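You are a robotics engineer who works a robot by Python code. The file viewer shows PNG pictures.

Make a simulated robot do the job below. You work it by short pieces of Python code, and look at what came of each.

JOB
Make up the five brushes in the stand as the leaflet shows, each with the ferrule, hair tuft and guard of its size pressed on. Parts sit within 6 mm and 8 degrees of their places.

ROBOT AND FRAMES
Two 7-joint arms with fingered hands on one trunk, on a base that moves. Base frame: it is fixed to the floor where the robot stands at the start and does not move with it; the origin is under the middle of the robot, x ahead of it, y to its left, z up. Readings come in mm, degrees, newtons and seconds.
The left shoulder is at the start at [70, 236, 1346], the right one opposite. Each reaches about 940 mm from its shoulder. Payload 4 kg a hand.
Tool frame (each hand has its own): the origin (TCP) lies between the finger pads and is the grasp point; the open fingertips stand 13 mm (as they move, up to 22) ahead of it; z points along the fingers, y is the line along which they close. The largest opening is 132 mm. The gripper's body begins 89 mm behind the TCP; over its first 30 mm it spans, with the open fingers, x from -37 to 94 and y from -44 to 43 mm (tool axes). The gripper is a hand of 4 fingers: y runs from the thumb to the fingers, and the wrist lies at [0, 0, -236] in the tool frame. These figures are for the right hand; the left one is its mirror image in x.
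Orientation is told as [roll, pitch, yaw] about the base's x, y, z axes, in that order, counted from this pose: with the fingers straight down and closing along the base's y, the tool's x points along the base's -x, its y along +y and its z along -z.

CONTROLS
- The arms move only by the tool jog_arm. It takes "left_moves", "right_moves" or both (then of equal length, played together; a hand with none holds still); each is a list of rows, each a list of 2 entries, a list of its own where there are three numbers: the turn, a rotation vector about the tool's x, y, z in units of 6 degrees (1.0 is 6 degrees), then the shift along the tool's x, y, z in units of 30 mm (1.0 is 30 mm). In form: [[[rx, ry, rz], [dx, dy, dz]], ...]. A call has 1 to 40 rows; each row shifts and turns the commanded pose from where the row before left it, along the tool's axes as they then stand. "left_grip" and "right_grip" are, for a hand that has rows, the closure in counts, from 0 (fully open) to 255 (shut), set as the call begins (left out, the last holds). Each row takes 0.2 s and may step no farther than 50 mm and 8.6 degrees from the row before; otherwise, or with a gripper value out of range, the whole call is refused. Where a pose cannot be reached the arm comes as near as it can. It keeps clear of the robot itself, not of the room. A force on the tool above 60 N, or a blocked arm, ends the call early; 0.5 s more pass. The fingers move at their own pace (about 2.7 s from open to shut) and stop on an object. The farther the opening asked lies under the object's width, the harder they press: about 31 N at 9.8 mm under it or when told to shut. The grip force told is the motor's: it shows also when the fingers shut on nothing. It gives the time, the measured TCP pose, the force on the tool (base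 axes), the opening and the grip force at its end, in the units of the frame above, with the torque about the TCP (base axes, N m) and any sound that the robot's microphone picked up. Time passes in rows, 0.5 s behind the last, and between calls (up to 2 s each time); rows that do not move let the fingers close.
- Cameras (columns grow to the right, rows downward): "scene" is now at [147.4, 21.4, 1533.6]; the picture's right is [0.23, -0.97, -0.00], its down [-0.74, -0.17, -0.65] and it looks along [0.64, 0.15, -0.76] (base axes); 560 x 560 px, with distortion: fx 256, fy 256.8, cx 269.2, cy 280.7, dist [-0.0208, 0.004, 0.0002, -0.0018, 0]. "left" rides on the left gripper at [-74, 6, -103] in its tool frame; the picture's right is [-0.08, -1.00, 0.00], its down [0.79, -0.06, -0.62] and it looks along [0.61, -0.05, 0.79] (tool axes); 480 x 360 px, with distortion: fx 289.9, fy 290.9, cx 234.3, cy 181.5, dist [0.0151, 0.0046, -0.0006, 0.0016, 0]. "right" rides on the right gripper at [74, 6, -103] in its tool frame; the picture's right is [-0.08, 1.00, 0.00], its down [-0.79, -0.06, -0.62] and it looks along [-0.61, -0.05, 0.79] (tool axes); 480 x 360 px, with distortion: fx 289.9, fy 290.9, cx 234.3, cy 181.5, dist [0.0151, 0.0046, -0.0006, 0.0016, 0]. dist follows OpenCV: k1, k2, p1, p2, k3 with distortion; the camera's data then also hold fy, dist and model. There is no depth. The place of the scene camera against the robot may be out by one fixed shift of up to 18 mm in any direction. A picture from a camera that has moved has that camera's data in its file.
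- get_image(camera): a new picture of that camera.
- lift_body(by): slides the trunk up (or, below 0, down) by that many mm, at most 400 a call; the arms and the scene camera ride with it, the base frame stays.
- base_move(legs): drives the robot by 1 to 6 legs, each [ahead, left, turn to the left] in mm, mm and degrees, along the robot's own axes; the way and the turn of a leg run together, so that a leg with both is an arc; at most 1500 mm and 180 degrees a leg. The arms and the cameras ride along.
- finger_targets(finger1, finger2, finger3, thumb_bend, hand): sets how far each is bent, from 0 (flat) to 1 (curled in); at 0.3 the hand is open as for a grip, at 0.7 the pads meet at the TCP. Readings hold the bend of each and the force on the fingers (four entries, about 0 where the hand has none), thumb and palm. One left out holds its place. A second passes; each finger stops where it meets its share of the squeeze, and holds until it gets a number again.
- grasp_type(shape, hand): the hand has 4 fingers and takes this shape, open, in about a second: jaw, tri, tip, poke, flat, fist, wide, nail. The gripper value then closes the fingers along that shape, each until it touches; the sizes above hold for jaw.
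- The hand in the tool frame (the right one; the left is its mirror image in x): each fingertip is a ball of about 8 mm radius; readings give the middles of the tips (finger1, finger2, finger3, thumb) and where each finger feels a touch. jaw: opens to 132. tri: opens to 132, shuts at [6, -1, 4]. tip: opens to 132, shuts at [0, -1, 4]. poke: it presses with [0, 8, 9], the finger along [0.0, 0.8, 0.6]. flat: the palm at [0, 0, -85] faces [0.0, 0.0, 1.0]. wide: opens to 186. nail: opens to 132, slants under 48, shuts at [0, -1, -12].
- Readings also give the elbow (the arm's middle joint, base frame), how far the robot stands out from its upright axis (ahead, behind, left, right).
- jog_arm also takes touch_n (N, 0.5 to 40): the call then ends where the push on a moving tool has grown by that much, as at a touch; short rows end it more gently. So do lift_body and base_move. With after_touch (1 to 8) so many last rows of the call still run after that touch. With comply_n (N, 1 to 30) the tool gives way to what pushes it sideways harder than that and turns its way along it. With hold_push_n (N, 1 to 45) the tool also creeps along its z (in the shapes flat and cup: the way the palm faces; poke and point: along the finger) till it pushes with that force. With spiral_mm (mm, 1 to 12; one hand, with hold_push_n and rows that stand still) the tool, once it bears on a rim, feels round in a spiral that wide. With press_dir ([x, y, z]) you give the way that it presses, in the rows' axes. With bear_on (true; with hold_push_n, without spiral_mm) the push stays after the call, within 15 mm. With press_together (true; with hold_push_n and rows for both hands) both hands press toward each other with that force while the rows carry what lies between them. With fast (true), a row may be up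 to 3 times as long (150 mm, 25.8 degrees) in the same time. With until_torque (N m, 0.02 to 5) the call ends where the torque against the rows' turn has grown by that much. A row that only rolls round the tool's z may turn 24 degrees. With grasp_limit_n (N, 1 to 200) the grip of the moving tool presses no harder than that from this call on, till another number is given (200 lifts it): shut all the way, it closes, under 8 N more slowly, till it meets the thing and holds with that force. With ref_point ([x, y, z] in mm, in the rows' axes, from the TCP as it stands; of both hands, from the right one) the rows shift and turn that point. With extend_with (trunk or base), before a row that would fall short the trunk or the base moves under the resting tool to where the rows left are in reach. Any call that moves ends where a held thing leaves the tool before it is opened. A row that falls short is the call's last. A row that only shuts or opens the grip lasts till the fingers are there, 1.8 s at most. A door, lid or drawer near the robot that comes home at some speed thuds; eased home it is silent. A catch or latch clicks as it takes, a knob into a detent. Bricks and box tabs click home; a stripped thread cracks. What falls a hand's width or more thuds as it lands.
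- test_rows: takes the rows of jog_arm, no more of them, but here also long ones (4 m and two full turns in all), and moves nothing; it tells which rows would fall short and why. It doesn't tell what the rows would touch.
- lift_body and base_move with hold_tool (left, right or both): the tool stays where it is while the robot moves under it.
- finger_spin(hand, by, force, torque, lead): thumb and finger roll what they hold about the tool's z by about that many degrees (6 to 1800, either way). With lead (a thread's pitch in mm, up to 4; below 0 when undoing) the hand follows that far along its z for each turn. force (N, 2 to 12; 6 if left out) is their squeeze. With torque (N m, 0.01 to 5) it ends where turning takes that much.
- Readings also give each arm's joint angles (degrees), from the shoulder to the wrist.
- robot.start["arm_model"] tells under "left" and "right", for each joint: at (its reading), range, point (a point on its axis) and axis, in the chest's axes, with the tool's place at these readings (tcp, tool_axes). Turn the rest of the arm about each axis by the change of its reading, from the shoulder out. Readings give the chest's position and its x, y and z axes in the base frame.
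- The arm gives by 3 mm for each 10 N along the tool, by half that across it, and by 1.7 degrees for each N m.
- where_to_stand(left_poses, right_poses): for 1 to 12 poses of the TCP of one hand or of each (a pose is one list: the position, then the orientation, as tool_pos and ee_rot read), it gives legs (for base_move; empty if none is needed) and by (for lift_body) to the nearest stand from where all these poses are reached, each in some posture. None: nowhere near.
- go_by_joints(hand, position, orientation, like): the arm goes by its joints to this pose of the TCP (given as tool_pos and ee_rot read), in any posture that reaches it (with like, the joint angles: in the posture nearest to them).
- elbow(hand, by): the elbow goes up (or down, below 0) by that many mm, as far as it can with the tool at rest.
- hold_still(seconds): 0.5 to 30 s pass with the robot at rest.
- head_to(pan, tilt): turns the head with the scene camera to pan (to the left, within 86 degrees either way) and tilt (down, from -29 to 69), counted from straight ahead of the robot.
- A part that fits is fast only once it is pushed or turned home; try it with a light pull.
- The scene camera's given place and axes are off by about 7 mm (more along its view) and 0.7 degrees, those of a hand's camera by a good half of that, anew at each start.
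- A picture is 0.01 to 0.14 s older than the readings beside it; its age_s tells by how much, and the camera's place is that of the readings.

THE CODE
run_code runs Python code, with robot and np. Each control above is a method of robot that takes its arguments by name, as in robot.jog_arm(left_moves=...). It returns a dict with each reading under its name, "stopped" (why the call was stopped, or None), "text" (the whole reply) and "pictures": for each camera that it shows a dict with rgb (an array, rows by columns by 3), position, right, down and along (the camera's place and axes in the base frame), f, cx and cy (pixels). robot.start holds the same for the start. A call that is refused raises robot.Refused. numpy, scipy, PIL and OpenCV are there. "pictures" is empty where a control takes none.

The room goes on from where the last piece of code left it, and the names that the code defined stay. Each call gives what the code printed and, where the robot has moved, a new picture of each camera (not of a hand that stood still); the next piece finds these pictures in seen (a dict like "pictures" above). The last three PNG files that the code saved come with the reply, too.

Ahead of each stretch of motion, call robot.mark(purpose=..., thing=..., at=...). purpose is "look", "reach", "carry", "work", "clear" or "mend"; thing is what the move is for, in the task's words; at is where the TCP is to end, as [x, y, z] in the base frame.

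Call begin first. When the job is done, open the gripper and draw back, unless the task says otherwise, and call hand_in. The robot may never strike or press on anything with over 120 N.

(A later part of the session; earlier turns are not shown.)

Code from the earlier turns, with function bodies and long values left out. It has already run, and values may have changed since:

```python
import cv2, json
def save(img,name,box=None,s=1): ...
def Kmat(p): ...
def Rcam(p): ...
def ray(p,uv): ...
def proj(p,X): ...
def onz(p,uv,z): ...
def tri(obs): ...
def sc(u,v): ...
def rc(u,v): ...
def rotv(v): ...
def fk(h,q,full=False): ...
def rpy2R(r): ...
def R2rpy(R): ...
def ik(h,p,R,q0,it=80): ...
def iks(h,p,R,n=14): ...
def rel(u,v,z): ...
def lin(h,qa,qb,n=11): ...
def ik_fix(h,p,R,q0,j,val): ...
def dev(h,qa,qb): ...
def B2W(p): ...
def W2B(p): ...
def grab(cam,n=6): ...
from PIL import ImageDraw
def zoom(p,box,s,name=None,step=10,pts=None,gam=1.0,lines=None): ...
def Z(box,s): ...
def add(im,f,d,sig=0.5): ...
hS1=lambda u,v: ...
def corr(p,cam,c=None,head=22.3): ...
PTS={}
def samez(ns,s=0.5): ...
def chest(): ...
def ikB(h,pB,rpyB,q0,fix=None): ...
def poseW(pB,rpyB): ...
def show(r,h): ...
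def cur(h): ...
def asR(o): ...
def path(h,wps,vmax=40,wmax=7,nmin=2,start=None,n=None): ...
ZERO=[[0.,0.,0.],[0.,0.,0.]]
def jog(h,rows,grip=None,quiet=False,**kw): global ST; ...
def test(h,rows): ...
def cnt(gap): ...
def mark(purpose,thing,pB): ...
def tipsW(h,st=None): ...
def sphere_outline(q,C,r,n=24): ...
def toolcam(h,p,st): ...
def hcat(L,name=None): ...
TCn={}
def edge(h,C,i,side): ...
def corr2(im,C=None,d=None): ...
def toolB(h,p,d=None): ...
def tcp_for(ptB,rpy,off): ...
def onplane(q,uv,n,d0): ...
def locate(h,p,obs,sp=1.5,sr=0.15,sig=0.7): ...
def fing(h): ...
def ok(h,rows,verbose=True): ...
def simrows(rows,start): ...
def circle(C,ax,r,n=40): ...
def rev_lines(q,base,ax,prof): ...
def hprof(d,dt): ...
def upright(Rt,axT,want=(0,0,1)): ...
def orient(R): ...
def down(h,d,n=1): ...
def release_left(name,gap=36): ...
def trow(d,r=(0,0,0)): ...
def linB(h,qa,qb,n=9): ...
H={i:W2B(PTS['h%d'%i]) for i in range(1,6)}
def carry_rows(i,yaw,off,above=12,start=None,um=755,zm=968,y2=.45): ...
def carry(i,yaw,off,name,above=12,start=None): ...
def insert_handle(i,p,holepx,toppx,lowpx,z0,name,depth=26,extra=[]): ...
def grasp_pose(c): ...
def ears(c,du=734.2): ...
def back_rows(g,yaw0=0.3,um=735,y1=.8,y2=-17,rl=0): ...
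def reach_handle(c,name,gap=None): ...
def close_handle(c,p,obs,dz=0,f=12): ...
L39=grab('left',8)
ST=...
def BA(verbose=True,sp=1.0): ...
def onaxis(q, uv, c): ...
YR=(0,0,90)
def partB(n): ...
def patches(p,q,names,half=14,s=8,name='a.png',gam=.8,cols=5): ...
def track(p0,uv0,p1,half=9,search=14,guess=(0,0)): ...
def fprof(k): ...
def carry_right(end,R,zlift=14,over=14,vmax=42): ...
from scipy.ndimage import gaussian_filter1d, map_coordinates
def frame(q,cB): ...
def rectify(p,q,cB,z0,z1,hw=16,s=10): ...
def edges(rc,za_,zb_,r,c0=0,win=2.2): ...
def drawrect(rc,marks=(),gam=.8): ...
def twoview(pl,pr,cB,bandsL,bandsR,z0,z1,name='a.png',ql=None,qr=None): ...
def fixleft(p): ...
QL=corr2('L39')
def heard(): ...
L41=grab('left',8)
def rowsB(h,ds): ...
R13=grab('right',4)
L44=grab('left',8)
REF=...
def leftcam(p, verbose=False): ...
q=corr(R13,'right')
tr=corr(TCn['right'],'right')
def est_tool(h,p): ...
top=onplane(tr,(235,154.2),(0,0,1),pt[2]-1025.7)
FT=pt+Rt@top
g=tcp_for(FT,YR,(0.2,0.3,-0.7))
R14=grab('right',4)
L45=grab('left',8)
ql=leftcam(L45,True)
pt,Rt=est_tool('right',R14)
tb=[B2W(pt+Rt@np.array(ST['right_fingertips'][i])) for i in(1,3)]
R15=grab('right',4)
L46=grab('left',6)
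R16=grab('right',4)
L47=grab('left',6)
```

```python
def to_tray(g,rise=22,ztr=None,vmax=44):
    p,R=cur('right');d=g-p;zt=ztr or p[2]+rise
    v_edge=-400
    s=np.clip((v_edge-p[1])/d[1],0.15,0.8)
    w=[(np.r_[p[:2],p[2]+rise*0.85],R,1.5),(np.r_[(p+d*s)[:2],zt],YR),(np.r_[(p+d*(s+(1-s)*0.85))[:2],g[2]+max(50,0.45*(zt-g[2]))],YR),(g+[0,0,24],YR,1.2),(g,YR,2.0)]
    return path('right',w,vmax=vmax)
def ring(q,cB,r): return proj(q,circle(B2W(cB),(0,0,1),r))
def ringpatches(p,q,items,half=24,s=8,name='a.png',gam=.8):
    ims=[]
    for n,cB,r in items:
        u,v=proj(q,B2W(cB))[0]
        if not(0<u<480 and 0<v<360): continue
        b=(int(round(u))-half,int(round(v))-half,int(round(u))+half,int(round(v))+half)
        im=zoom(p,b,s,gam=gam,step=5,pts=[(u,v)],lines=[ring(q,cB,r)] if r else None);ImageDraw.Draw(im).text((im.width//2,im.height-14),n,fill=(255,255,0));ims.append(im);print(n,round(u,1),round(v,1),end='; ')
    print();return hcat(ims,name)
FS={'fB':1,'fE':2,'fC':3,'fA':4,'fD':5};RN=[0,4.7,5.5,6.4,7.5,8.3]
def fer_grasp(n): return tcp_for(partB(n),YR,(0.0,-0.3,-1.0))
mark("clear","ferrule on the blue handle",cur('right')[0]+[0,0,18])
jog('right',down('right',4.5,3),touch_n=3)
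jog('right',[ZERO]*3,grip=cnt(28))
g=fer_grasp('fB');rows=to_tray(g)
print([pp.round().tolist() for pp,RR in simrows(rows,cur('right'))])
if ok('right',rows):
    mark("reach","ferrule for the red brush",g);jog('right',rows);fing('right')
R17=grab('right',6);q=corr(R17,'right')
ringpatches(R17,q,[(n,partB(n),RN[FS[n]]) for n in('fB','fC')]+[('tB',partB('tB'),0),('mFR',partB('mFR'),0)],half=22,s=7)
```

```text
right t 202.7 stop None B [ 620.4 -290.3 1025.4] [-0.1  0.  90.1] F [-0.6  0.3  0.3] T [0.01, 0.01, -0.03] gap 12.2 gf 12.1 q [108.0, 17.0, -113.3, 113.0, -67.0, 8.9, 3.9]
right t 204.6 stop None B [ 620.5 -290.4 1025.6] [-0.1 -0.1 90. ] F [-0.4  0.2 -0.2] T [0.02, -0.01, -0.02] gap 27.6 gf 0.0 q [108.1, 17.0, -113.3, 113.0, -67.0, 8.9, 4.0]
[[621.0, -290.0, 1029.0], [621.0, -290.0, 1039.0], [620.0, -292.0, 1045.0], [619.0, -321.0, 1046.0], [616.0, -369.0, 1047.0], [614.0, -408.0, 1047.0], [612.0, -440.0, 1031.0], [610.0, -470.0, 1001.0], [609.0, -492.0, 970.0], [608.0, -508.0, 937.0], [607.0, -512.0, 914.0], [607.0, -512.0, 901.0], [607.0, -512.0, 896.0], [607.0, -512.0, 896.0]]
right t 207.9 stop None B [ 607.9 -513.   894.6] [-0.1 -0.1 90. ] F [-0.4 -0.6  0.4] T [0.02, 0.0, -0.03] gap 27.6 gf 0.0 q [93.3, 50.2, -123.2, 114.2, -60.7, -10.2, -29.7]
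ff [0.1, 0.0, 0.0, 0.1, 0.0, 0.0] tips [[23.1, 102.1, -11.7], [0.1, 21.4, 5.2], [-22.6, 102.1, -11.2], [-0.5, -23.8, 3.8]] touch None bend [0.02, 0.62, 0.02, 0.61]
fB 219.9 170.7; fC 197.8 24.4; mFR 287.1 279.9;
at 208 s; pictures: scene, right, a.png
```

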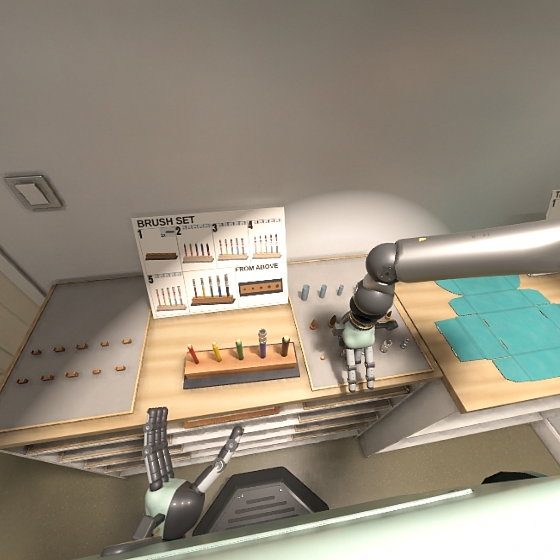

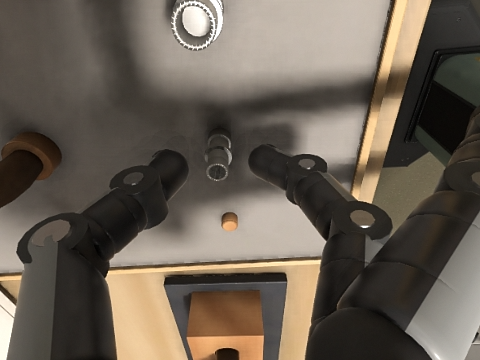

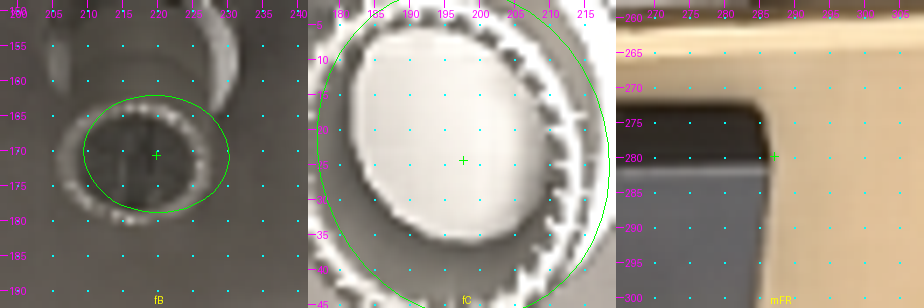

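```python
def fit_ring(p,q,cB,r,search=7):
    # the bright rim: best shift of the projected mid-wall circle
    g=cv2.GaussianBlur(cv2.cvtColor(p['rgb'],cv2.COLOR_RGB2GRAY).astype(np.float32),(0,0),0.8)
    a=ring(q,cB,r-0.6)[:-1];i=ring(q,cB,r-1.9)[:-1];o=ring(q,cB,r+0.7)[:-1];best=(-1e9,None)
    def sc_(d):
        S=lambda P_:map_coordinates(g,[P_[:,1]+d[1],P_[:,0]+d[0]],order=1,mode='nearest')
        e=S(a)-np.maximum(S(i),S(o));return np.mean(np.tanh(e/25))
    for st,rg in((1,search),(0.2,1)):
        c=np.zeros(2) if best[1] is None else best[1]
        best=max(((sc_(c+[x,y]),c+[x,y]) for x in np.arange(-rg,rg+.01,st) for y in np.arange(-rg,rg+.01,st)),key=lambda t:t[0])
    return proj(q,B2W(cB))[0]+best[1],best[0]
def showfit(p,q,items,fits,name='a.png',half=30,s=7):
    ims=[]
    for (n,cB,r),uv in zip(items,fits):
        u,v=uv;b=(int(u)-half,int(v)-half,int(u)+half,int(v)+half);d=uv-proj(q,B2W(cB))[0]
        ims.append(zoom(p,b,s,gam=.8,step=5,pts=[uv],lines=[ring(q,cB,r)+d] if r else None))
    hcat(ims,name)
items=[(n,partB(n),RN[FS[n]]) for n in('fB','fC')];fits=[fit_ring(R17,q,c,r) for n,c,r in items];print(fits)
showfit(R17,q,items,[f[0] for f in fits])
(pt,Rt),d=locate('right',R17,[(it[0],f[0]) for it,f in zip(items,fits)],sp=1.5,sig=.4);print(pt,Rt.T@(partB('fB')-pt))
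```

```text
[(array([216.7, 171.9]), np.float32(0.55074334)), (array([194.2,  24.8]), np.float32(0.32870284))]
dp [-1.   0.1 -0.8] [-0.04, 0.02, 0.13] res 0.4
[ 606.7 -511.4  894. ] [ 1.  -1.  -3.1]
at 208 s; pictures: a.png
```

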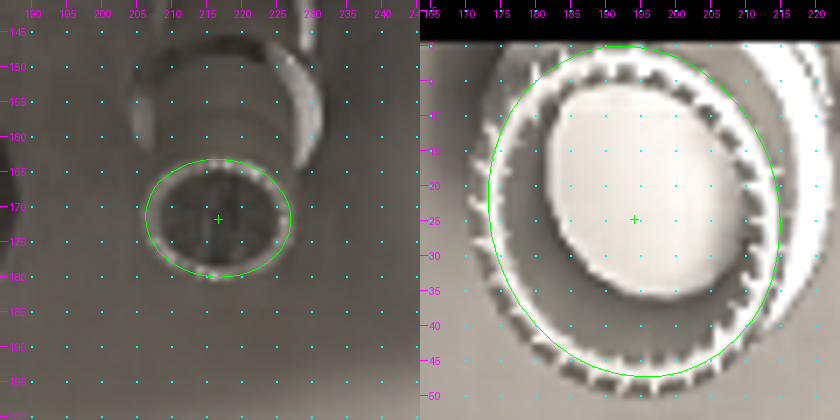

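```python
def pinch(g,start,f=10):
    jog('right',path('right',[(g,YR)],start=start,n=2)+[ZERO],quiet=True)
    A=grab('right',3)
    jog('right',[ZERO]*4,grip=255,grasp_limit_n=f);fing('right')
    return A,grab('right',3)
A,Bp=pinch(fer_grasp('fB'),(pt,Rt))
ff=ST['right_finger forces'];tc=ST.get('right_touch')
hcat([zoom(x,(185,110,255,195),8,gam=.7,pts=proj(tr,[(0,-0.3,-1)])) for x in(A,Bp)],'a.png')
```

```text
right t 210.7 stop None B [ 607.2 -513.7  898.2] [ 0.1  0.4 90.1] F [ 0.1 -0.1 -0.3] T [0.04, 0.02, -0.02] gap 6.1 gf 5.2 q [93.6, 50.1, -123.1, 114.1, -61.4, -9.9, -29.5]
ff [0.1, 3.9, 0.0, 0.0, 3.5, 0.0] tips [[22.8, 87.1, -0.5], [0.9, 10.6, 4.7], [-22.5, 86.8, -0.7], [-0.1, -11.9, 3.1]] touch [None, [-1.6, 4.8, 4.1], None, [-2.7, -4.7, 2.7]] bend [0.18, 0.69, 0.18, 0.68]
at 211 s; pictures: scene, right, a.png
```

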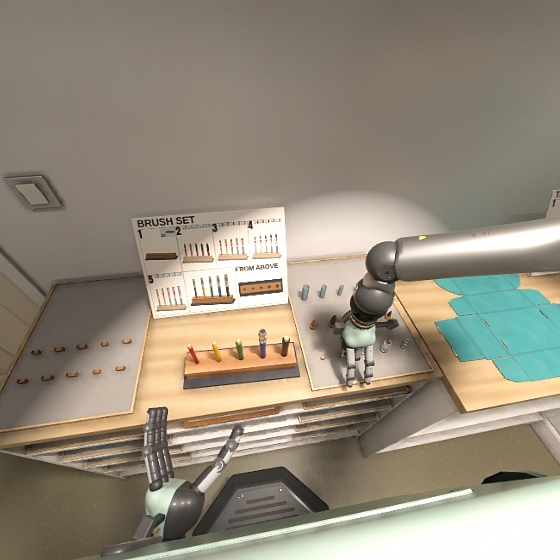

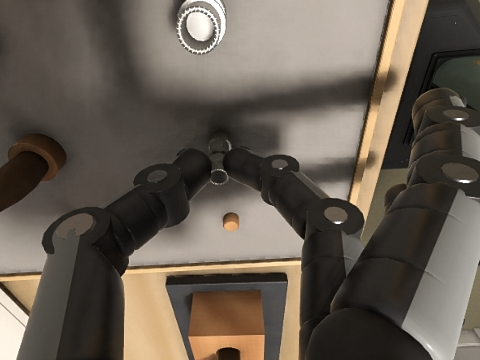

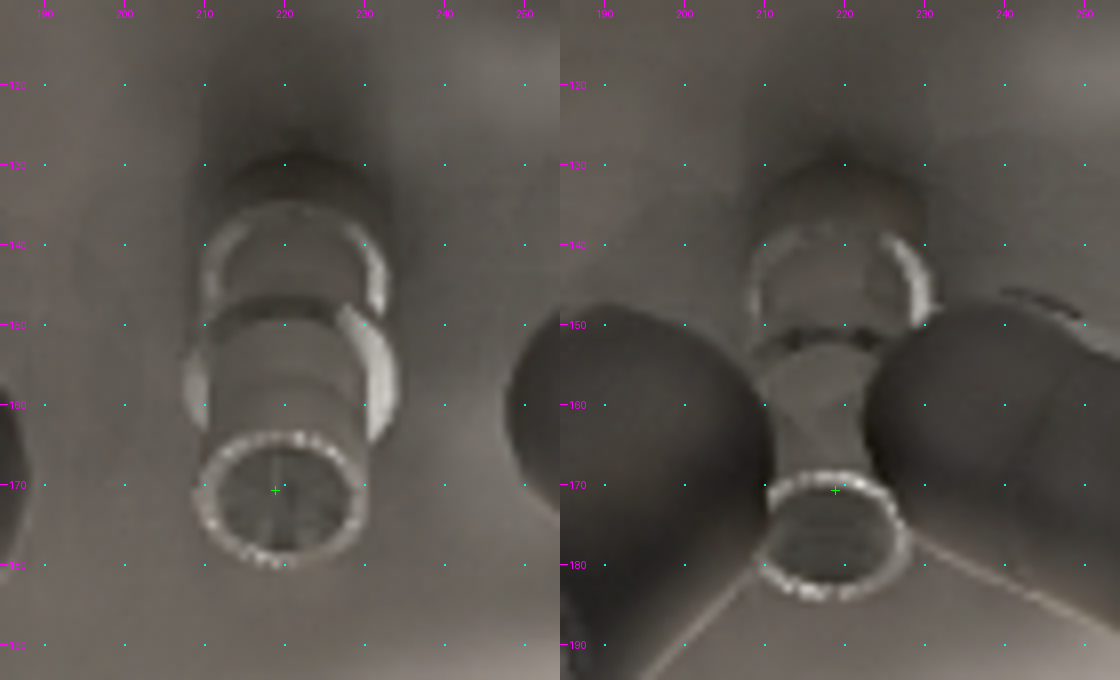

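```python
mark("mend","ferrule for the red brush",cur('right')[0])
jog('right',[ZERO,ZERO,trow((-1.5,0,0)),ZERO],grip=cnt(17))
A=grab('right',3)
jog('right',[ZERO]*5,grip=255,grasp_limit_n=7);fing('right')
Bp=grab('right',3)
hcat([zoom(x,(185,110,255,195),8,gam=.7,pts=proj(tr,[(0,-0.3,-1)])) for x in(A,Bp)],'a.png')
for X in(A,Bp):
    q=corr(X,'right');print(fit_ring(X,q,partB('fC'),6.7),fit_ring(X,q,partB('fB'),4.7))
```

```text
right t 212.5 stop None B [ 608.7 -512.5  900.1] [ 0.   0.4 90.2] F [-0.9  0.3  0.1] T [0.01, 0.02, -0.03] gap 16.2 gf 0.0 q [93.6, 50.0, -123.1, 114.2, -61.4, -10.0, -29.3]
right t 214.5 stop None B [ 608.6 -512.7  899.9] [ 0.1  0.4 90.1] F [-0.5  0.   0.8] T [-0.01, 0.03, 0.0] gap 5.3 gf 6.7 q [93.6, 49.9, -123.1, 114.1, -61.4, -9.9, -29.4]
ff [0.1, 6.8, 0.1, 0.1, 6.3, 0.0] tips [[23.6, 85.4, 1.3], [0.0, 10.0, 5.1], [-23.8, 85.3, 1.4], [0.5, -13.3, 3.2]] touch [None, [-0.1, 4.5, 4.8], None, [0.0, -5.2, 2.9]] bend [0.17, 0.69, 0.17, 0.68]
(array([198.1,  25.3]), np.float32(0.5225153)) (array([217.7, 169.3]), np.float32(0.649058))
(array([198.1,  25.9]), np.float32(0.5319549)) (array([217.1, 170.6]), np.float32(0.5441383))
at 215 s; pictures: scene, a.png
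```

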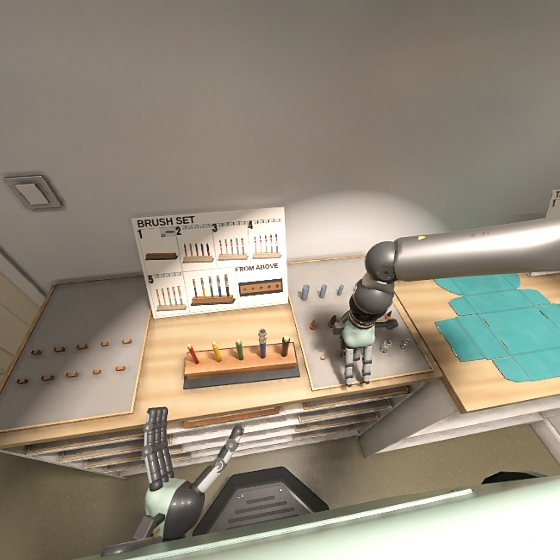

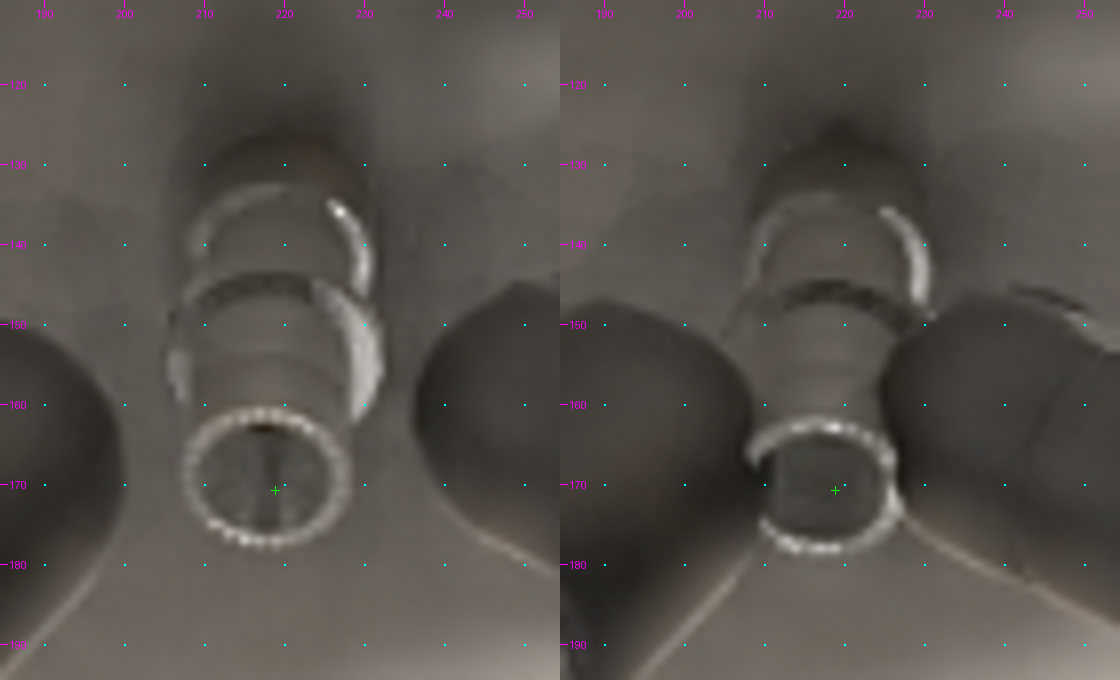

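```python
TOP={1:997.3,2:997.3,3:997.3,4:1026.,5:997.3}
AX={i:partB('T%d'%i)[:2]+[-1.5,0] for i in H}
def carry_right(i,botT,zb,zlift=14,R=YR,vmax=40):
    p,R0_=cur('right');end=tcp_for(np.r_[AX[i],zb],R,botT)
    zp=max([TOP[j]+9 for j in H if j>i]+[zb+5])+botT[2]
    d=end-p;hd=np.array([d[0],d[1],0]);s=np.clip((-385-p[1])/d[1],0.2,0.9)
    w=[(p+[0,0,zlift],R0_,1.6),(np.r_[(p+hd*s*0.4)[:2],p[2]+0.66*(zp-p[2])],R0_),(np.r_[(p+hd*s)[:2],zp],R)]
    if i<5:
        hi=[j for j in H if j>i and TOP[j]+9>zb+5]
        if hi: w+=[(np.r_[end[0],AX[min(hi)][1]+18,zp],R)]
        if not hi or min(hi)>i+1: w+=[(np.r_[end[0],end[1]-20,end[2]+6],R)]
        else: w+=[(np.r_[end[0],end[1]-4,end[2]+0.45*(zp-end[2])],R,1.0)]
    w+=[(end,R,1.8)]
    return end,path('right',w,vmax=vmax)
def look2(i,bandsL,bandsR,z0,z1):
    global RR_,LL_
    RR_=grab('right',6);LL_=grab('left',10)
    return twoview(LL_,RR_,np.r_[AX[i],1000],bandsL,bandsR,z0,z1,ql=leftcam(LL_))
botT=np.array([0.3,-1.0,30.7])
end,rows=carry_right(1,botT,1003.5)
print([(pp+RR@botT).round().tolist() for pp,RR in simrows(rows,cur('right'))])
if ok('right',rows):
    mark("carry","ferrule for the red brush",end-[0,0,19]);jog('right',rows);fing('right')
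    m=look2(1,{'han':(972,982,5),'ten':(988,994,3.5),'bot':(1005,1008,6),'mid':(1012,1018,5)},{'han':(965,978,5),'bot':(1005,1011,6),'top':(1034,1038,4.7)},965,1050)
```

```text
[[610.0, -513.0, 870.0], [610.0, -513.0, 875.0], [610.0, -512.0, 890.0], [610.0, -496.0, 925.0], [611.0, -472.0, 965.0], [613.0, -447.0, 996.0], [614.0, -415.0, 1025.0], [616.0, -380.0, 1035.0], [621.0, -342.0, 1035.0], [626.0, -302.0, 1035.0], [627.0, -262.0, 1035.0], [627.0, -218.0, 1028.0], [627.0, -175.0, 1019.0], [627.0, -145.0, 1010.0], [627.0, -129.0, 1006.0], [627.0, -123.0, 1004.0], [627.0, -122.0, 1004.0]]
right t 218.7 stop None B [ 626.7 -120.7 1033.2] [-0.2 -0.1 89.5] F [ 0.2 -0.7  0. ] T [0.0, -0.02, 0.0] gap 5.1 gf 2.5 q [106.1, -9.3, -109.2, 87.9, -68.6, 16.4, 7.7]
ff [0.0, 3.2, 0.0, 0.0, 3.0, 0.0] tips [[22.7, 94.0, -5.1], [-0.6, 11.7, 6.3], [-22.8, 94.2, -4.8], [-0.1, -13.3, 3.9]] touch [None, [-1.1, 5.8, 6.2], None, [-0.7, -4.9, 4.1]] bend [0.09, 0.68, 0.09, 0.68]
L han c 0.44 r 4.33 | L ten c 0.34 r 3.00 | L bot c -0.72 r 5.68 | L mid c -0.10 r 4.23 | [-0.07, -1.0, 0.0]
R han c -0.04 r 4.56 | R bot c 1.31 r 5.18 | R top c 0.23 r 4.22 | [0.99, -0.17, 0.0]
at 219 s; pictures: scene, right, a.png
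```

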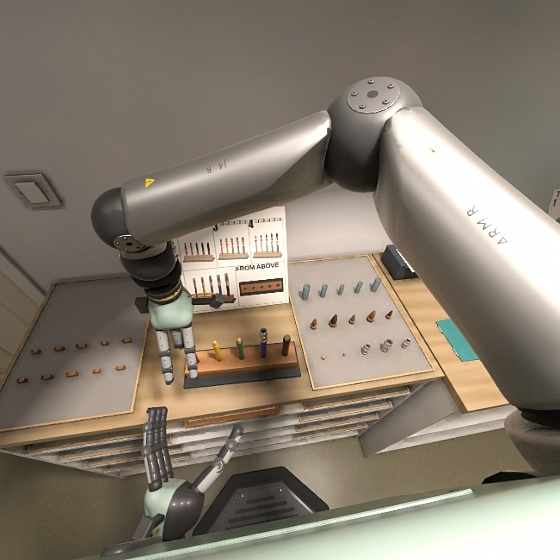

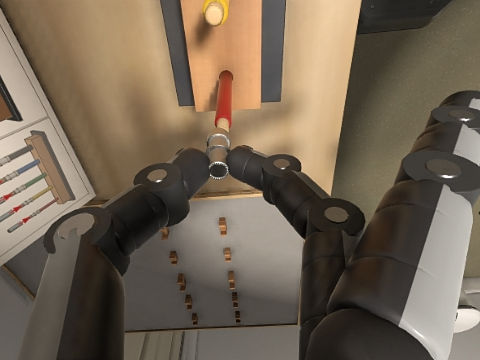

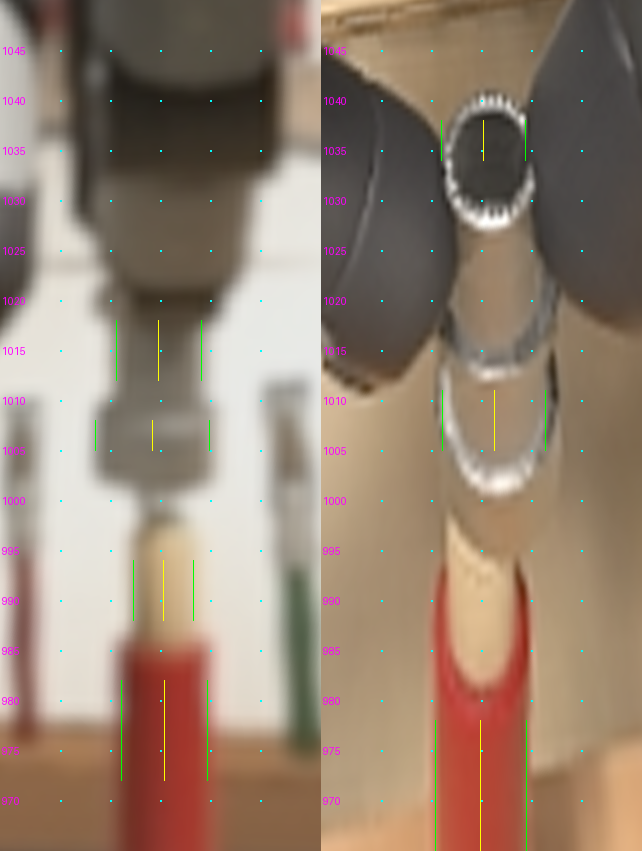

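```python
def solve2(m,dl,dr):
    return np.linalg.solve(np.array([m['L']['dir'][:2],m['R']['dir'][:2]]),[dl,dr])
def seat(dxy,depth,name,tn=3,step=2.5):
    mark("work",name,cur('right')[0]+[dxy[0],dxy[1],-depth])
    n=int(np.ceil((depth-1)/step))
    jog('right',rowsB('right',[(dxy[0]*.7,dxy[1]*.7,-0.3),(dxy[0]*.3,dxy[1]*.3,-0.7)]+[(0,0,-(depth-1)/n)]*n),touch_n=tn);fing('right');print(heard())
d=solve2(m,1.0,-1.6);print(d)
seat(d,17.5,"ferrule on the red handle")
m=look2(1,{'han':(970,980,5),'bot':(987,991,6)},{'han':(960,972,5),'top':(1016,1020,4.7)},960,1035)
```

```text
[-1.8 -0.9]
right t 221.0 stop None B [ 625.4 -121.4 1017.5] [-0.2 -0.1 89.6] F [ 0.3 -0.4  2.4] T [0.0, 0.0, -0.03] gap 5.4 gf 4.6 q [104.4, -9.5, -110.3, 87.8, -67.7, 14.7, 7.9]
ff [0.0, 4.0, 0.0, 0.0, 4.0, 0.0] tips [[22.7, 94.0, -5.1], [-0.1, 11.4, 5.0], [-22.8, 94.2, -4.8], [-0.1, -13.3, 3.9]] touch [None, [-1.3, 4.8, 5.3], None, [-0.9, -4.5, 4.0]] bend [0.09, 0.68, 0.09, 0.68]
[]
L han c 0.64 r 4.30 | L bot c 0.56 r 5.77 | [-0.07, -1.0, 0.0]
R han c 0.41 r 4.28 | R top c -0.72 r 4.18 | [0.98, -0.18, 0.0]
at 221 s; pictures: scene, right, a.png
```

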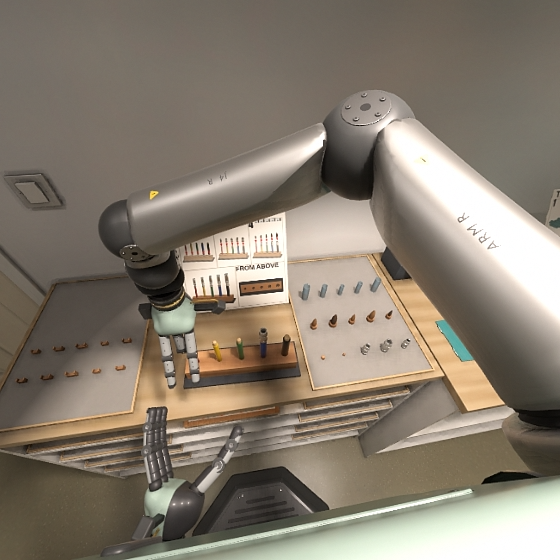

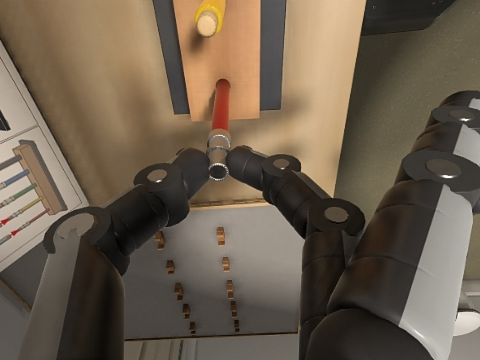

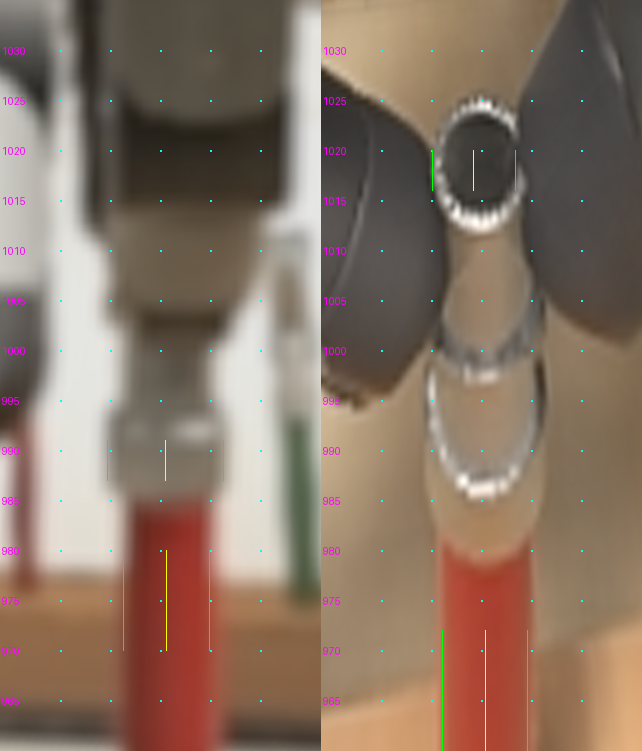

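```python
jog('right',[ZERO]*4,hold_push_n=7,grasp_limit_n=10);fing('right');print(heard(),ST.get('right_mean force'))
m=look2(1,{'han':(970,980,5),'bot':(987,991,6)},{'han':(960,972,5),'top':(1016,1020,4.7)},960,1035)
```

```text
right t 222.2 stop None B [ 625.1 -120.6 1014.4] [-0.2 -0.1 89.6] F [ 1. -1.  5.] T [0.01, 0.04, 0.01] gap 5.7 gf 9.9 q [104.1, -9.6, -110.5, 87.5, -67.5, 14.6, 7.7]
ff [0.1, 9.8, 0.0, 0.1, 9.4, 0.0] tips [[22.1, 87.5, -0.4], [-0.8, 9.3, 5.0], [-23.2, 86.6, 0.0], [0.0, -10.7, 3.2]] touch [None, [-2.7, 4.9, 5.3], None, [-2.5, -5.6, 2.4]] bend [0.17, 0.69, 0.17, 0.68]
['heard: snap'] [-0.09, -0.06, 3.78]
L han c -0.84 r 3.96 | L bot c -0.88 r 6.08 | [-0.07, -1.0, 0.0]
R han c -0.03 r 4.35 | R top c -0.97 r 3.33 | [0.98, -0.18, 0.0]
at 222 s; pictures: scene, a.png
```

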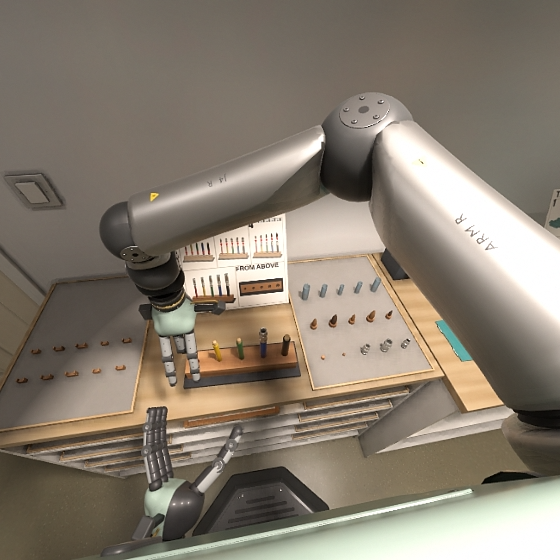

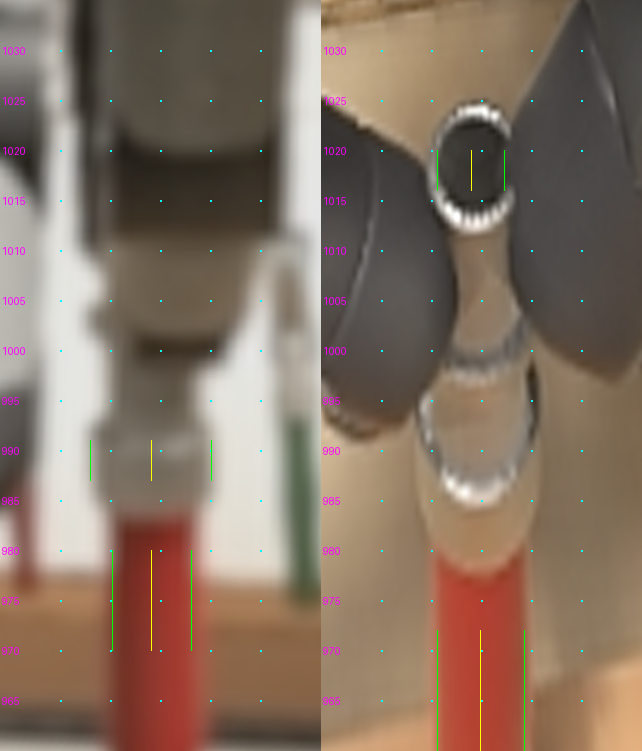

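```python
RN[3]=6.6
def fer_grasp(n): return tcp_for(partB(n),YR,(0.8,-0.9,-1.0))
def let_go(name,gap):
    mark("clear",name,cur('right')[0]+[0,0,18]);jog('right',[trow((0,0,-1))]+[ZERO]*2,grip=cnt(gap),grasp_limit_n=7)
def to_tray(g,i,rise=22,vmax=44):
    p,R=cur('right');d=g-p
    zt=max([p[2]+rise]+[TOP[j]+26 for j in H if j>=i])
    s=np.clip((-392-p[1])/d[1],0.15,0.85)
    w=[(np.r_[p[:2],max(TOP[i]+19,p[2]+12)],R,1.6)]
    if i<4: w+=[(np.r_[p[0],p[1]-45,zt],YR)]
    w+=[(np.r_[(p+d*s)[:2],zt],YR),(np.r_[(p+d*(s+(1-s)*0.85))[:2],g[2]+max(50,0.45*(zt-g[2]))],YR),(g+[0,0,26],YR,1.2),(g,YR,2.0)]
    return path('right',w,vmax=vmax)
def go_fer(n,i_from,name,nb):
    global RR_
    g=fer_grasp(n);rows=to_tray(g,i_from)
    if not ok('right',rows): return None
    mark("reach",name,g);jog('right',rows,grip=cnt(2*RN[FS[n]]+15))
    RR_=grab('right',6);q=corr(RR_,'right')
    items=[(k,partB(k),RN[FS[k]]) for k in [n]+nb];fits=[fit_ring(RR_,q,c,r,8) for k,c,r in items];print(fits)
    showfit(RR_,q,items,[f[0] for f in fits],half=34)
    (pt,Rt),d=locate('right',RR_,[(it[0],f[0]) for it,f in zip(items,fits)],sp=1.5,sig=.4);print(pt,'part in tool',Rt.T@(partB(n)-pt))
    return pt,Rt
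let_go("ferrule on the red handle",24);TOP[1]=1016.5
loc=go_fer('fC',1,"ferrule for the green brush",['fD'])
```

```text
right t 224.0 stop None B [ 625.6 -123.  1013.1] [-0.2 -0.1 89.6] F [ 0.1  0.6 -0.6] T [-0.02, -0.02, -0.02] gap 25.0 gf 0.0 q [104.0, -9.6, -110.5, 87.6, -67.5, 14.5, 7.8]
right t 228.9 stop None B [ 606.2 -571.2  901.3] [ 0.3 -0.2 90. ] F [ 0.7  0.  -0.5] T [-0.02, 0.04, 0.02] gap 28.5 gf 0.0 q [95.1, 58.6, -123.9, 112.4, -61.5, -8.0, -39.4]
[(array([217. , 168.3]), np.float32(0.87223685)), (array([193.8,  17.4]), np.float32(0.60302305))]
dp [-0.7  0.2 -0.8] [-0.03, 0.01, 0.12] res 0.3
[ 607.  -569.4  900. ] part in tool [ 3.  -0.6 -3. ]
at 229 s; pictures: scene, right, a.png
```

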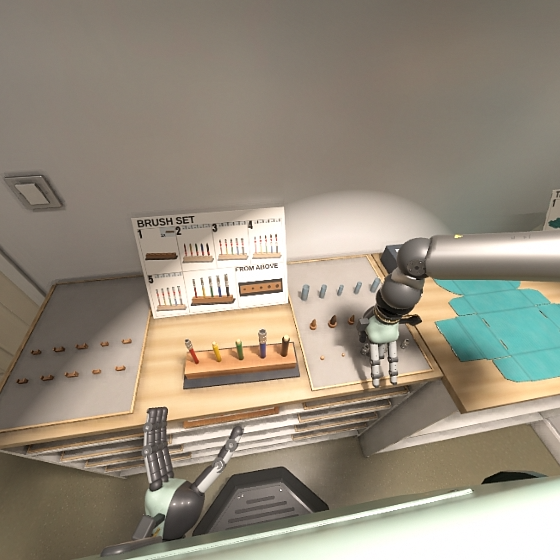

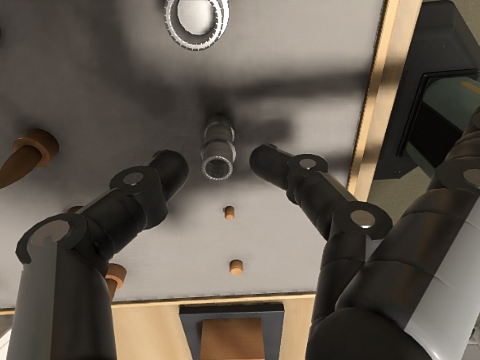

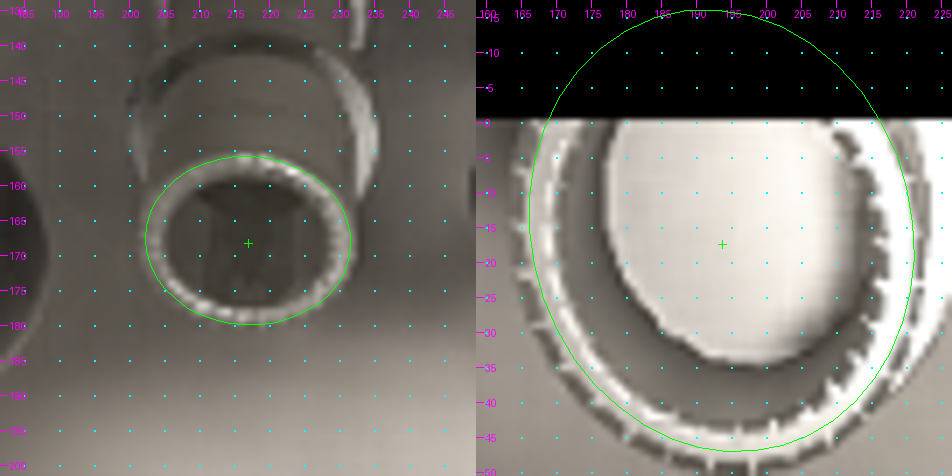

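```python
def fit_ring2(p,q,cB,r,search=8):
    g=cv2.GaussianBlur(cv2.cvtColor(p['rgb'],cv2.COLOR_RGB2GRAY).astype(np.float32),(0,0),0.8)
    uv,s0=fit_ring(p,q,cB,r,search);d0=uv-proj(q,B2W(cB))[0];best=(-9,None,None)
    for rr in np.arange(r-0.4,r+0.81,0.1):
        a=ring(q,cB,rr-0.6)[:-1];i=ring(q,cB,rr-1.7)[:-1];o=ring(q,cB,rr+0.5)[:-1]
        m=(np.minimum(a[:,1],o[:,1])+d0[1]>4)
        for x in np.arange(-1.5,1.51,.25):
            for y in np.arange(-3,3.01,.25):
                d=d0+[x,y];S=lambda P_:map_coordinates(g,[P_[m,1]+d[1],P_[m,0]+d[0]],order=1,mode='nearest')
                e=np.mean(np.tanh((S(a)-0.5*(S(i)+S(o)))/60))
                if e>best[0]: best=(e,d,rr)
    return proj(q,B2W(cB))[0]+best[1],round(float(best[0]),2),round(best[2],2)
def loc_rings(p,n,nb,extra=[]):
    q=corr(p,'right');items=[(k,partB(k),RN[FS[k]]) for k in [n]+nb];fits=[fit_ring2(p,q,c,r,8) for k,c,r in items];print(fits)
    showfit(p,q,[(k,c,f[2]) for (k,c,r),f in zip(items,fits)],[f[0] for f in fits],half=34)
    (pt,Rt),d=locate('right',p,[(it[0],f[0]) for it,f in zip(items,fits)]+extra,sp=1.3,sig=.5);print(pt,'part in tool',Rt.T@(partB(n)-pt));return (pt,Rt),d
print(loc_rings(R17,'fB',['fC'])[0][0])
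R18=RR_;(pt,Rt),d18=loc_rings(R18,'fC',['fD'])
```

```text
[(array([216.7, 171.9]), 0.49, np.float64(5.0)), (array([193.8,  25.1]), 0.87, np.float64(6.7))]
dp [-1.1  0.  -0.6] [-0.03, 0.02, 0.07] res 0.3
[ 606.6 -511.5  894.2] part in tool [ 1.  -1.  -2.9]
[ 606.6 -511.5  894.2]
[(array([217., 168.]), 0.6, np.float64(6.7)), (array([193.8,  18.4]), 0.93, np.float64(8.3))]
dp [-0.8 -0.2 -0.1] [-0.02, 0.02, 0.07] res 0.3
[ 606.9 -569.8  900.6] part in tool [ 2.6 -0.7 -2.4]
at 229 s; pictures: a.png
```

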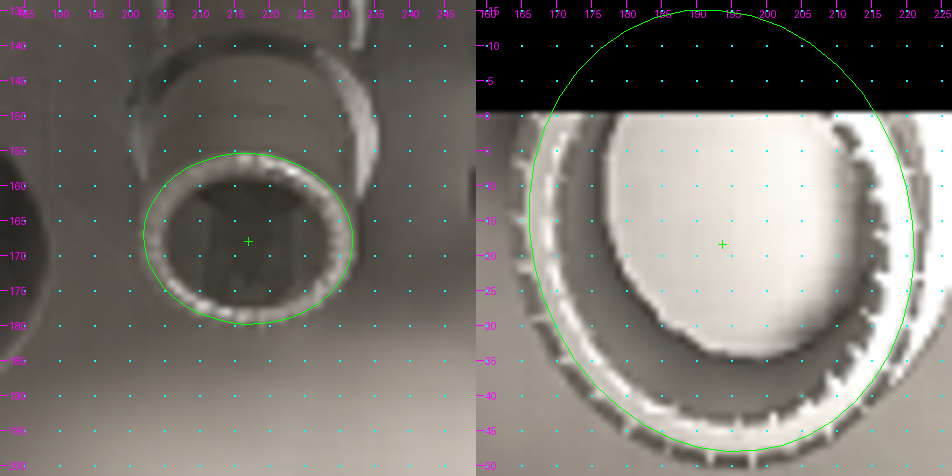

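```python
FH=[0,32.5,35.5,38.5,41.3,44.5]
def pinch(g,start,f=7,rows=6):
    jog('right',path('right',[(g,YR)],start=start,n=2),quiet=True)
    A=grab('right',3)
    jog('right',[ZERO]*rows,grip=255,grasp_limit_n=f);fing('right')
    Bp=grab('right',3)
    hcat([zoom(x,(185,110,255,195),7,gam=.7,pts=proj(tr,[(0.8,-0.9,-1)])) for x in(A,Bp)],'b.png')
    tc=ST.get('right_touch');ff=ST['right_finger forces']
    dx=(tc[1][0]+tc[3][0])/2 if tc and tc[1] and tc[3] else 9
    print('dx',dx);return abs(dx)<1.8 and ff[1]>2
def fer_carry(k,name):
    botT=np.array([0.3,-1.0,FH[k]-1.8]);r=[0,5,5.9,6.75,7.6,8.5][k]
    end,rows=carry_right(k,botT,1003.5)
    if ok('right',rows):
        mark("carry",name,end-[0,0,19]);jog('right',rows);fing('right')
        return look2(k,{'han':(972,982,r),'ten':(988,994,r-2),'bot':(1004,1008,r+1.1),'mid':(1012,1018,r)},{'han':(965,978,r),'bot':(1004,1009,r+1.3),'top':(1001+FH[k],1005+FH[k],RN[k])},965,1060)
if pinch(fer_grasp('fC'),(pt,Rt)): m=fer_carry(3,"ferrule for the green brush")
```

```text
right t 232.3 stop None B [ 608.3 -571.3  904.1] [ 0.   0.3 90. ] F [-0.1  0.2  0.5] T [-0.01, -0.02, 0.04] gap 11.3 gf 7.4 q [95.5, 58.8, -123.9, 112.9, -62.0, -8.6, -39.2]
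ff [0.0, 5.9, 0.1, 0.0, 5.6, 0.1] tips [[22.9, 79.8, 2.0], [-0.4, 11.0, 5.2], [-23.1, 79.4, 2.0], [0.0, -16.0, 2.7]] touch [None, [-0.8, 6.0, 4.8], None, [-0.6, -7.6, 2.7]] bend [0.24, 0.68, 0.24, 0.66]
dx -0.7
right t 236.7 stop None B [ 621.2 -235.4 1040.6] [-0.2 -0.1 90. ] F [0.7 0.5 0.6] T [-0.0, 0.02, -0.01] gap 11.0 gf 7.4 q [108.0, 9.2, -110.0, 107.5, -68.5, 11.6, 7.0]
ff [0.0, 5.5, 0.1, 0.0, 5.5, 0.1] tips [[23.2, 78.7, 2.7], [-0.4, 11.0, 5.2], [-23.2, 79.4, 3.1], [0.0, -16.0, 2.7]] touch [None, [-1.1, 5.4, 5.7], None, [-0.2, -7.6, 2.9]] bend [0.26, 0.68, 0.26, 0.66]
L han c 0.28 r 5.71 | L ten c -0.10 r 5.31 | L bot c 1.51 r 7.79 | L mid c 1.85 r 6.53 | [-0.42, -0.91, 0.0]
R han c 1.05 r 6.71 | R bot c 1.63 r 7.75 | R top c 1.13 r 5.58 | [0.99, -0.17, 0.0]
at 237 s; pictures: scene, right, b.png, a.png
```

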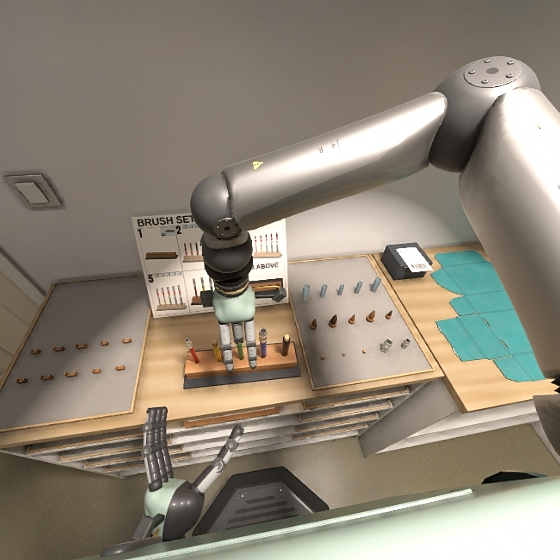

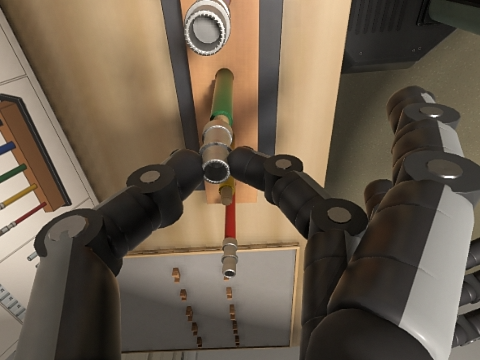

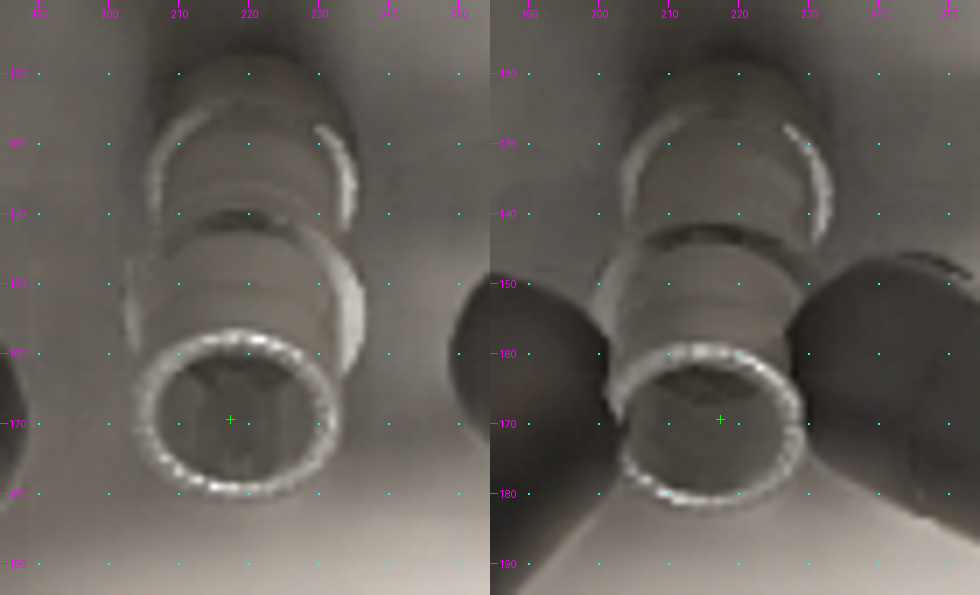

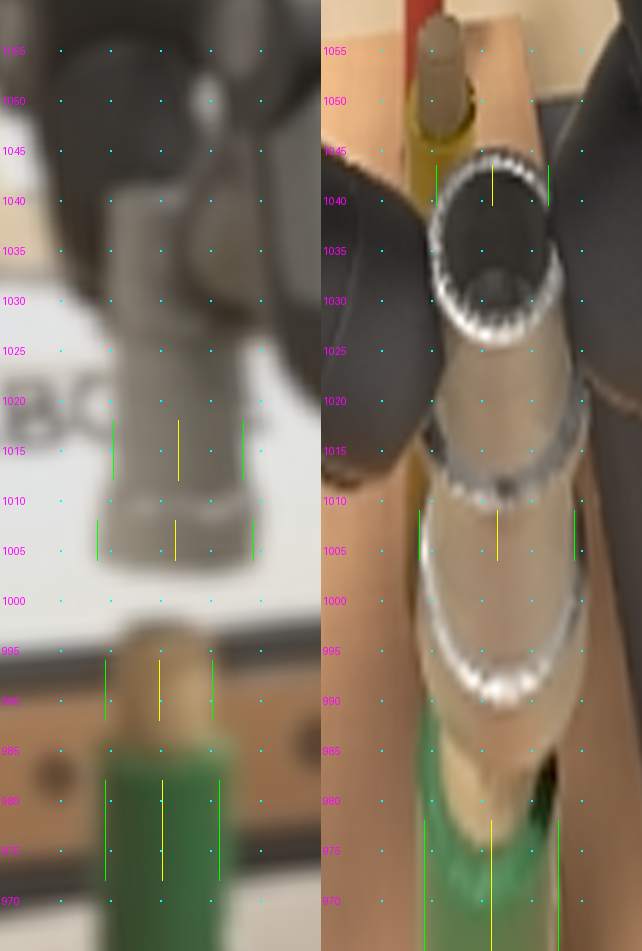

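```python
def seat(dxy,depth,name,tn=7,step=3.0,extra=5.5):
    mark("work",name,cur('right')[0]+[dxy[0],dxy[1],-depth-2])
    n=int(np.ceil((depth-2)/step));ne=int(np.ceil(extra/1.3))
    jog('right',rowsB('right',[(dxy[0]*.7,dxy[1]*.7,-0.3),(dxy[0]*.3,dxy[1]*.3,-0.7)]+[(0,0,-(depth-2)/n)]*n+[(0,0,-(extra+1)/ne)]*ne),touch_n=tn);fing('right');print(heard())
    return any('snap' in h for h in heard())
d=solve2(m,-1.3,-1.45);print(d)
snapped=seat(d,17.8,"ferrule on the green handle")
m=look2(3,{'han':(968,978,6.7),'bot':(986,990,7.8)},{'han':(960,972,6.7),'top':(1020,1025,6.6)},960,1040)
```

```text
[-1.1  2. ]
right t 239.7 stop None B [ 619.6 -232.2 1020.2] [-0.2 -0.1 90. ] F [ 0.5 -0.2  4.4] T [0.0, 0.03, 0.04] gap 11.1 gf 7.1 q [106.6, 8.1, -112.1, 106.8, -66.4, 9.8, 7.3]
ff [0.1, 7.1, 0.0, 0.0, 7.1, 0.0] tips [[23.2, 78.7, 2.7], [-0.4, 11.0, 5.2], [-23.2, 79.4, 3.1], [-0.1, -15.3, 2.7]] touch [None, [-1.2, 6.4, 5.2], None, [-0.1, -8.3, 2.9]] bend [0.25, 0.68, 0.25, 0.66]
['heard: snap']
L han c -0.21 r 5.99 | L bot c -0.88 r 8.39 | [-0.42, -0.91, 0.0]
R han c -1.21 r 6.55 | R top c -1.75 r 5.97 | [0.98, -0.22, 0.0]
at 240 s; pictures: scene, right, a.png
```

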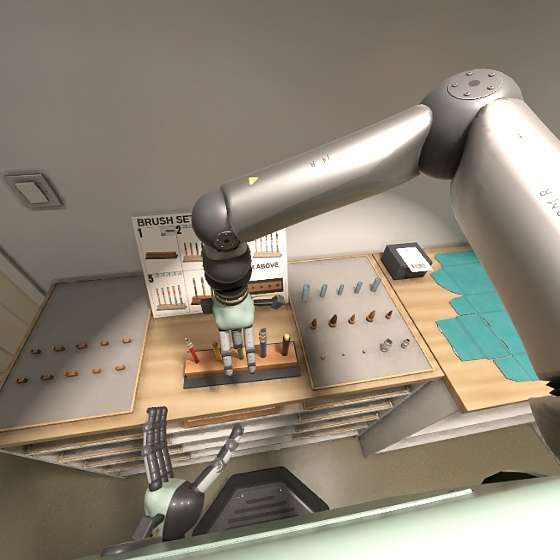

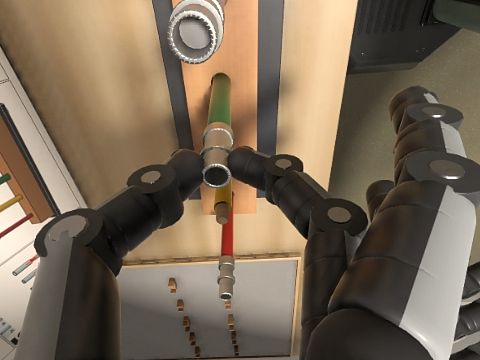

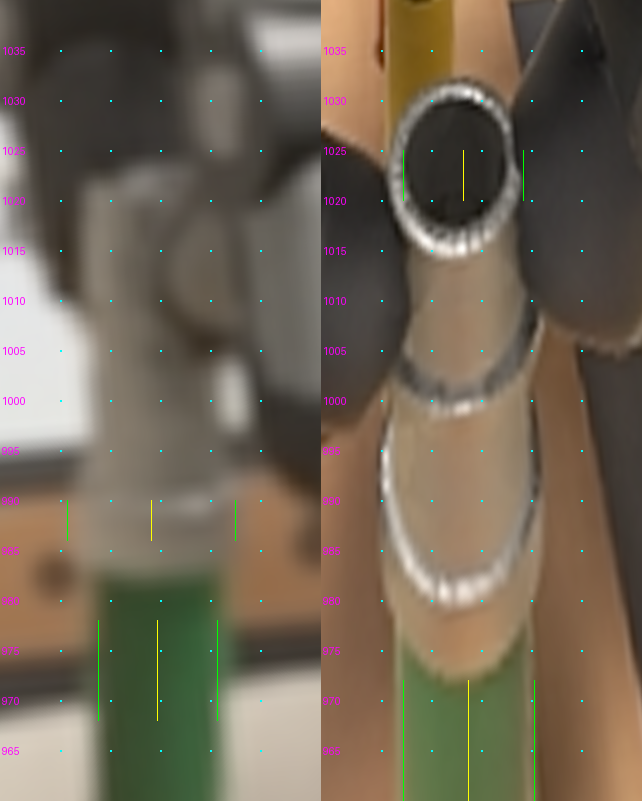

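```python
let_go("ferrule on the green handle",28);TOP[3]=1022.5
loc=go_fer('fD',3,"largest ferrule",['fE'])
loc,d=loc_rings(RR_,'fD',['fE'])
```

```text
right t 240.8 stop None B [ 619.7 -233.2 1017.9] [-0.2 -0.1 90. ] F [ 0.4 -0.2 -0.4] T [-0.04, -0.0, -0.01] gap 25.8 gf 0.0 q [106.4, 8.0, -112.3, 106.8, -66.3, 9.6, 7.4]
right t 245.3 stop None B [ 606.9 -631.   908.7] [ 0.2  0.  90. ] F [-0.1  0.  -0.7] T [-0.03, -0.02, 0.0] gap 32.1 gf 0.1 q [97.2, 66.7, -123.9, 109.8, -63.4, -6.3, -49.7]
[(array([215.1, 169.8]), np.float32(0.66777974)), (array([195.4,  17.1]), np.float32(0.10052502))]
dp [-2.  -0.4  0.2] [-0.01, 0.07, -0.17] res 0.5
[ 605.6 -631.5  907.5] part in tool [ 1.  -2.2 -1.4]
[(array([215.1, 170.1]), 0.53, np.float64(8.2)), (array([195.6,  16.8]), 0.78, np.float64(5.8))]
dp [-1.8 -0.3 -0.1] [-0.02, 0.06, -0.09] res 0.5
[ 605.6 -631.3  907.2] part in tool [ 1.1 -2.1 -1.8]
at 245 s; pictures: scene, right, a.png
```

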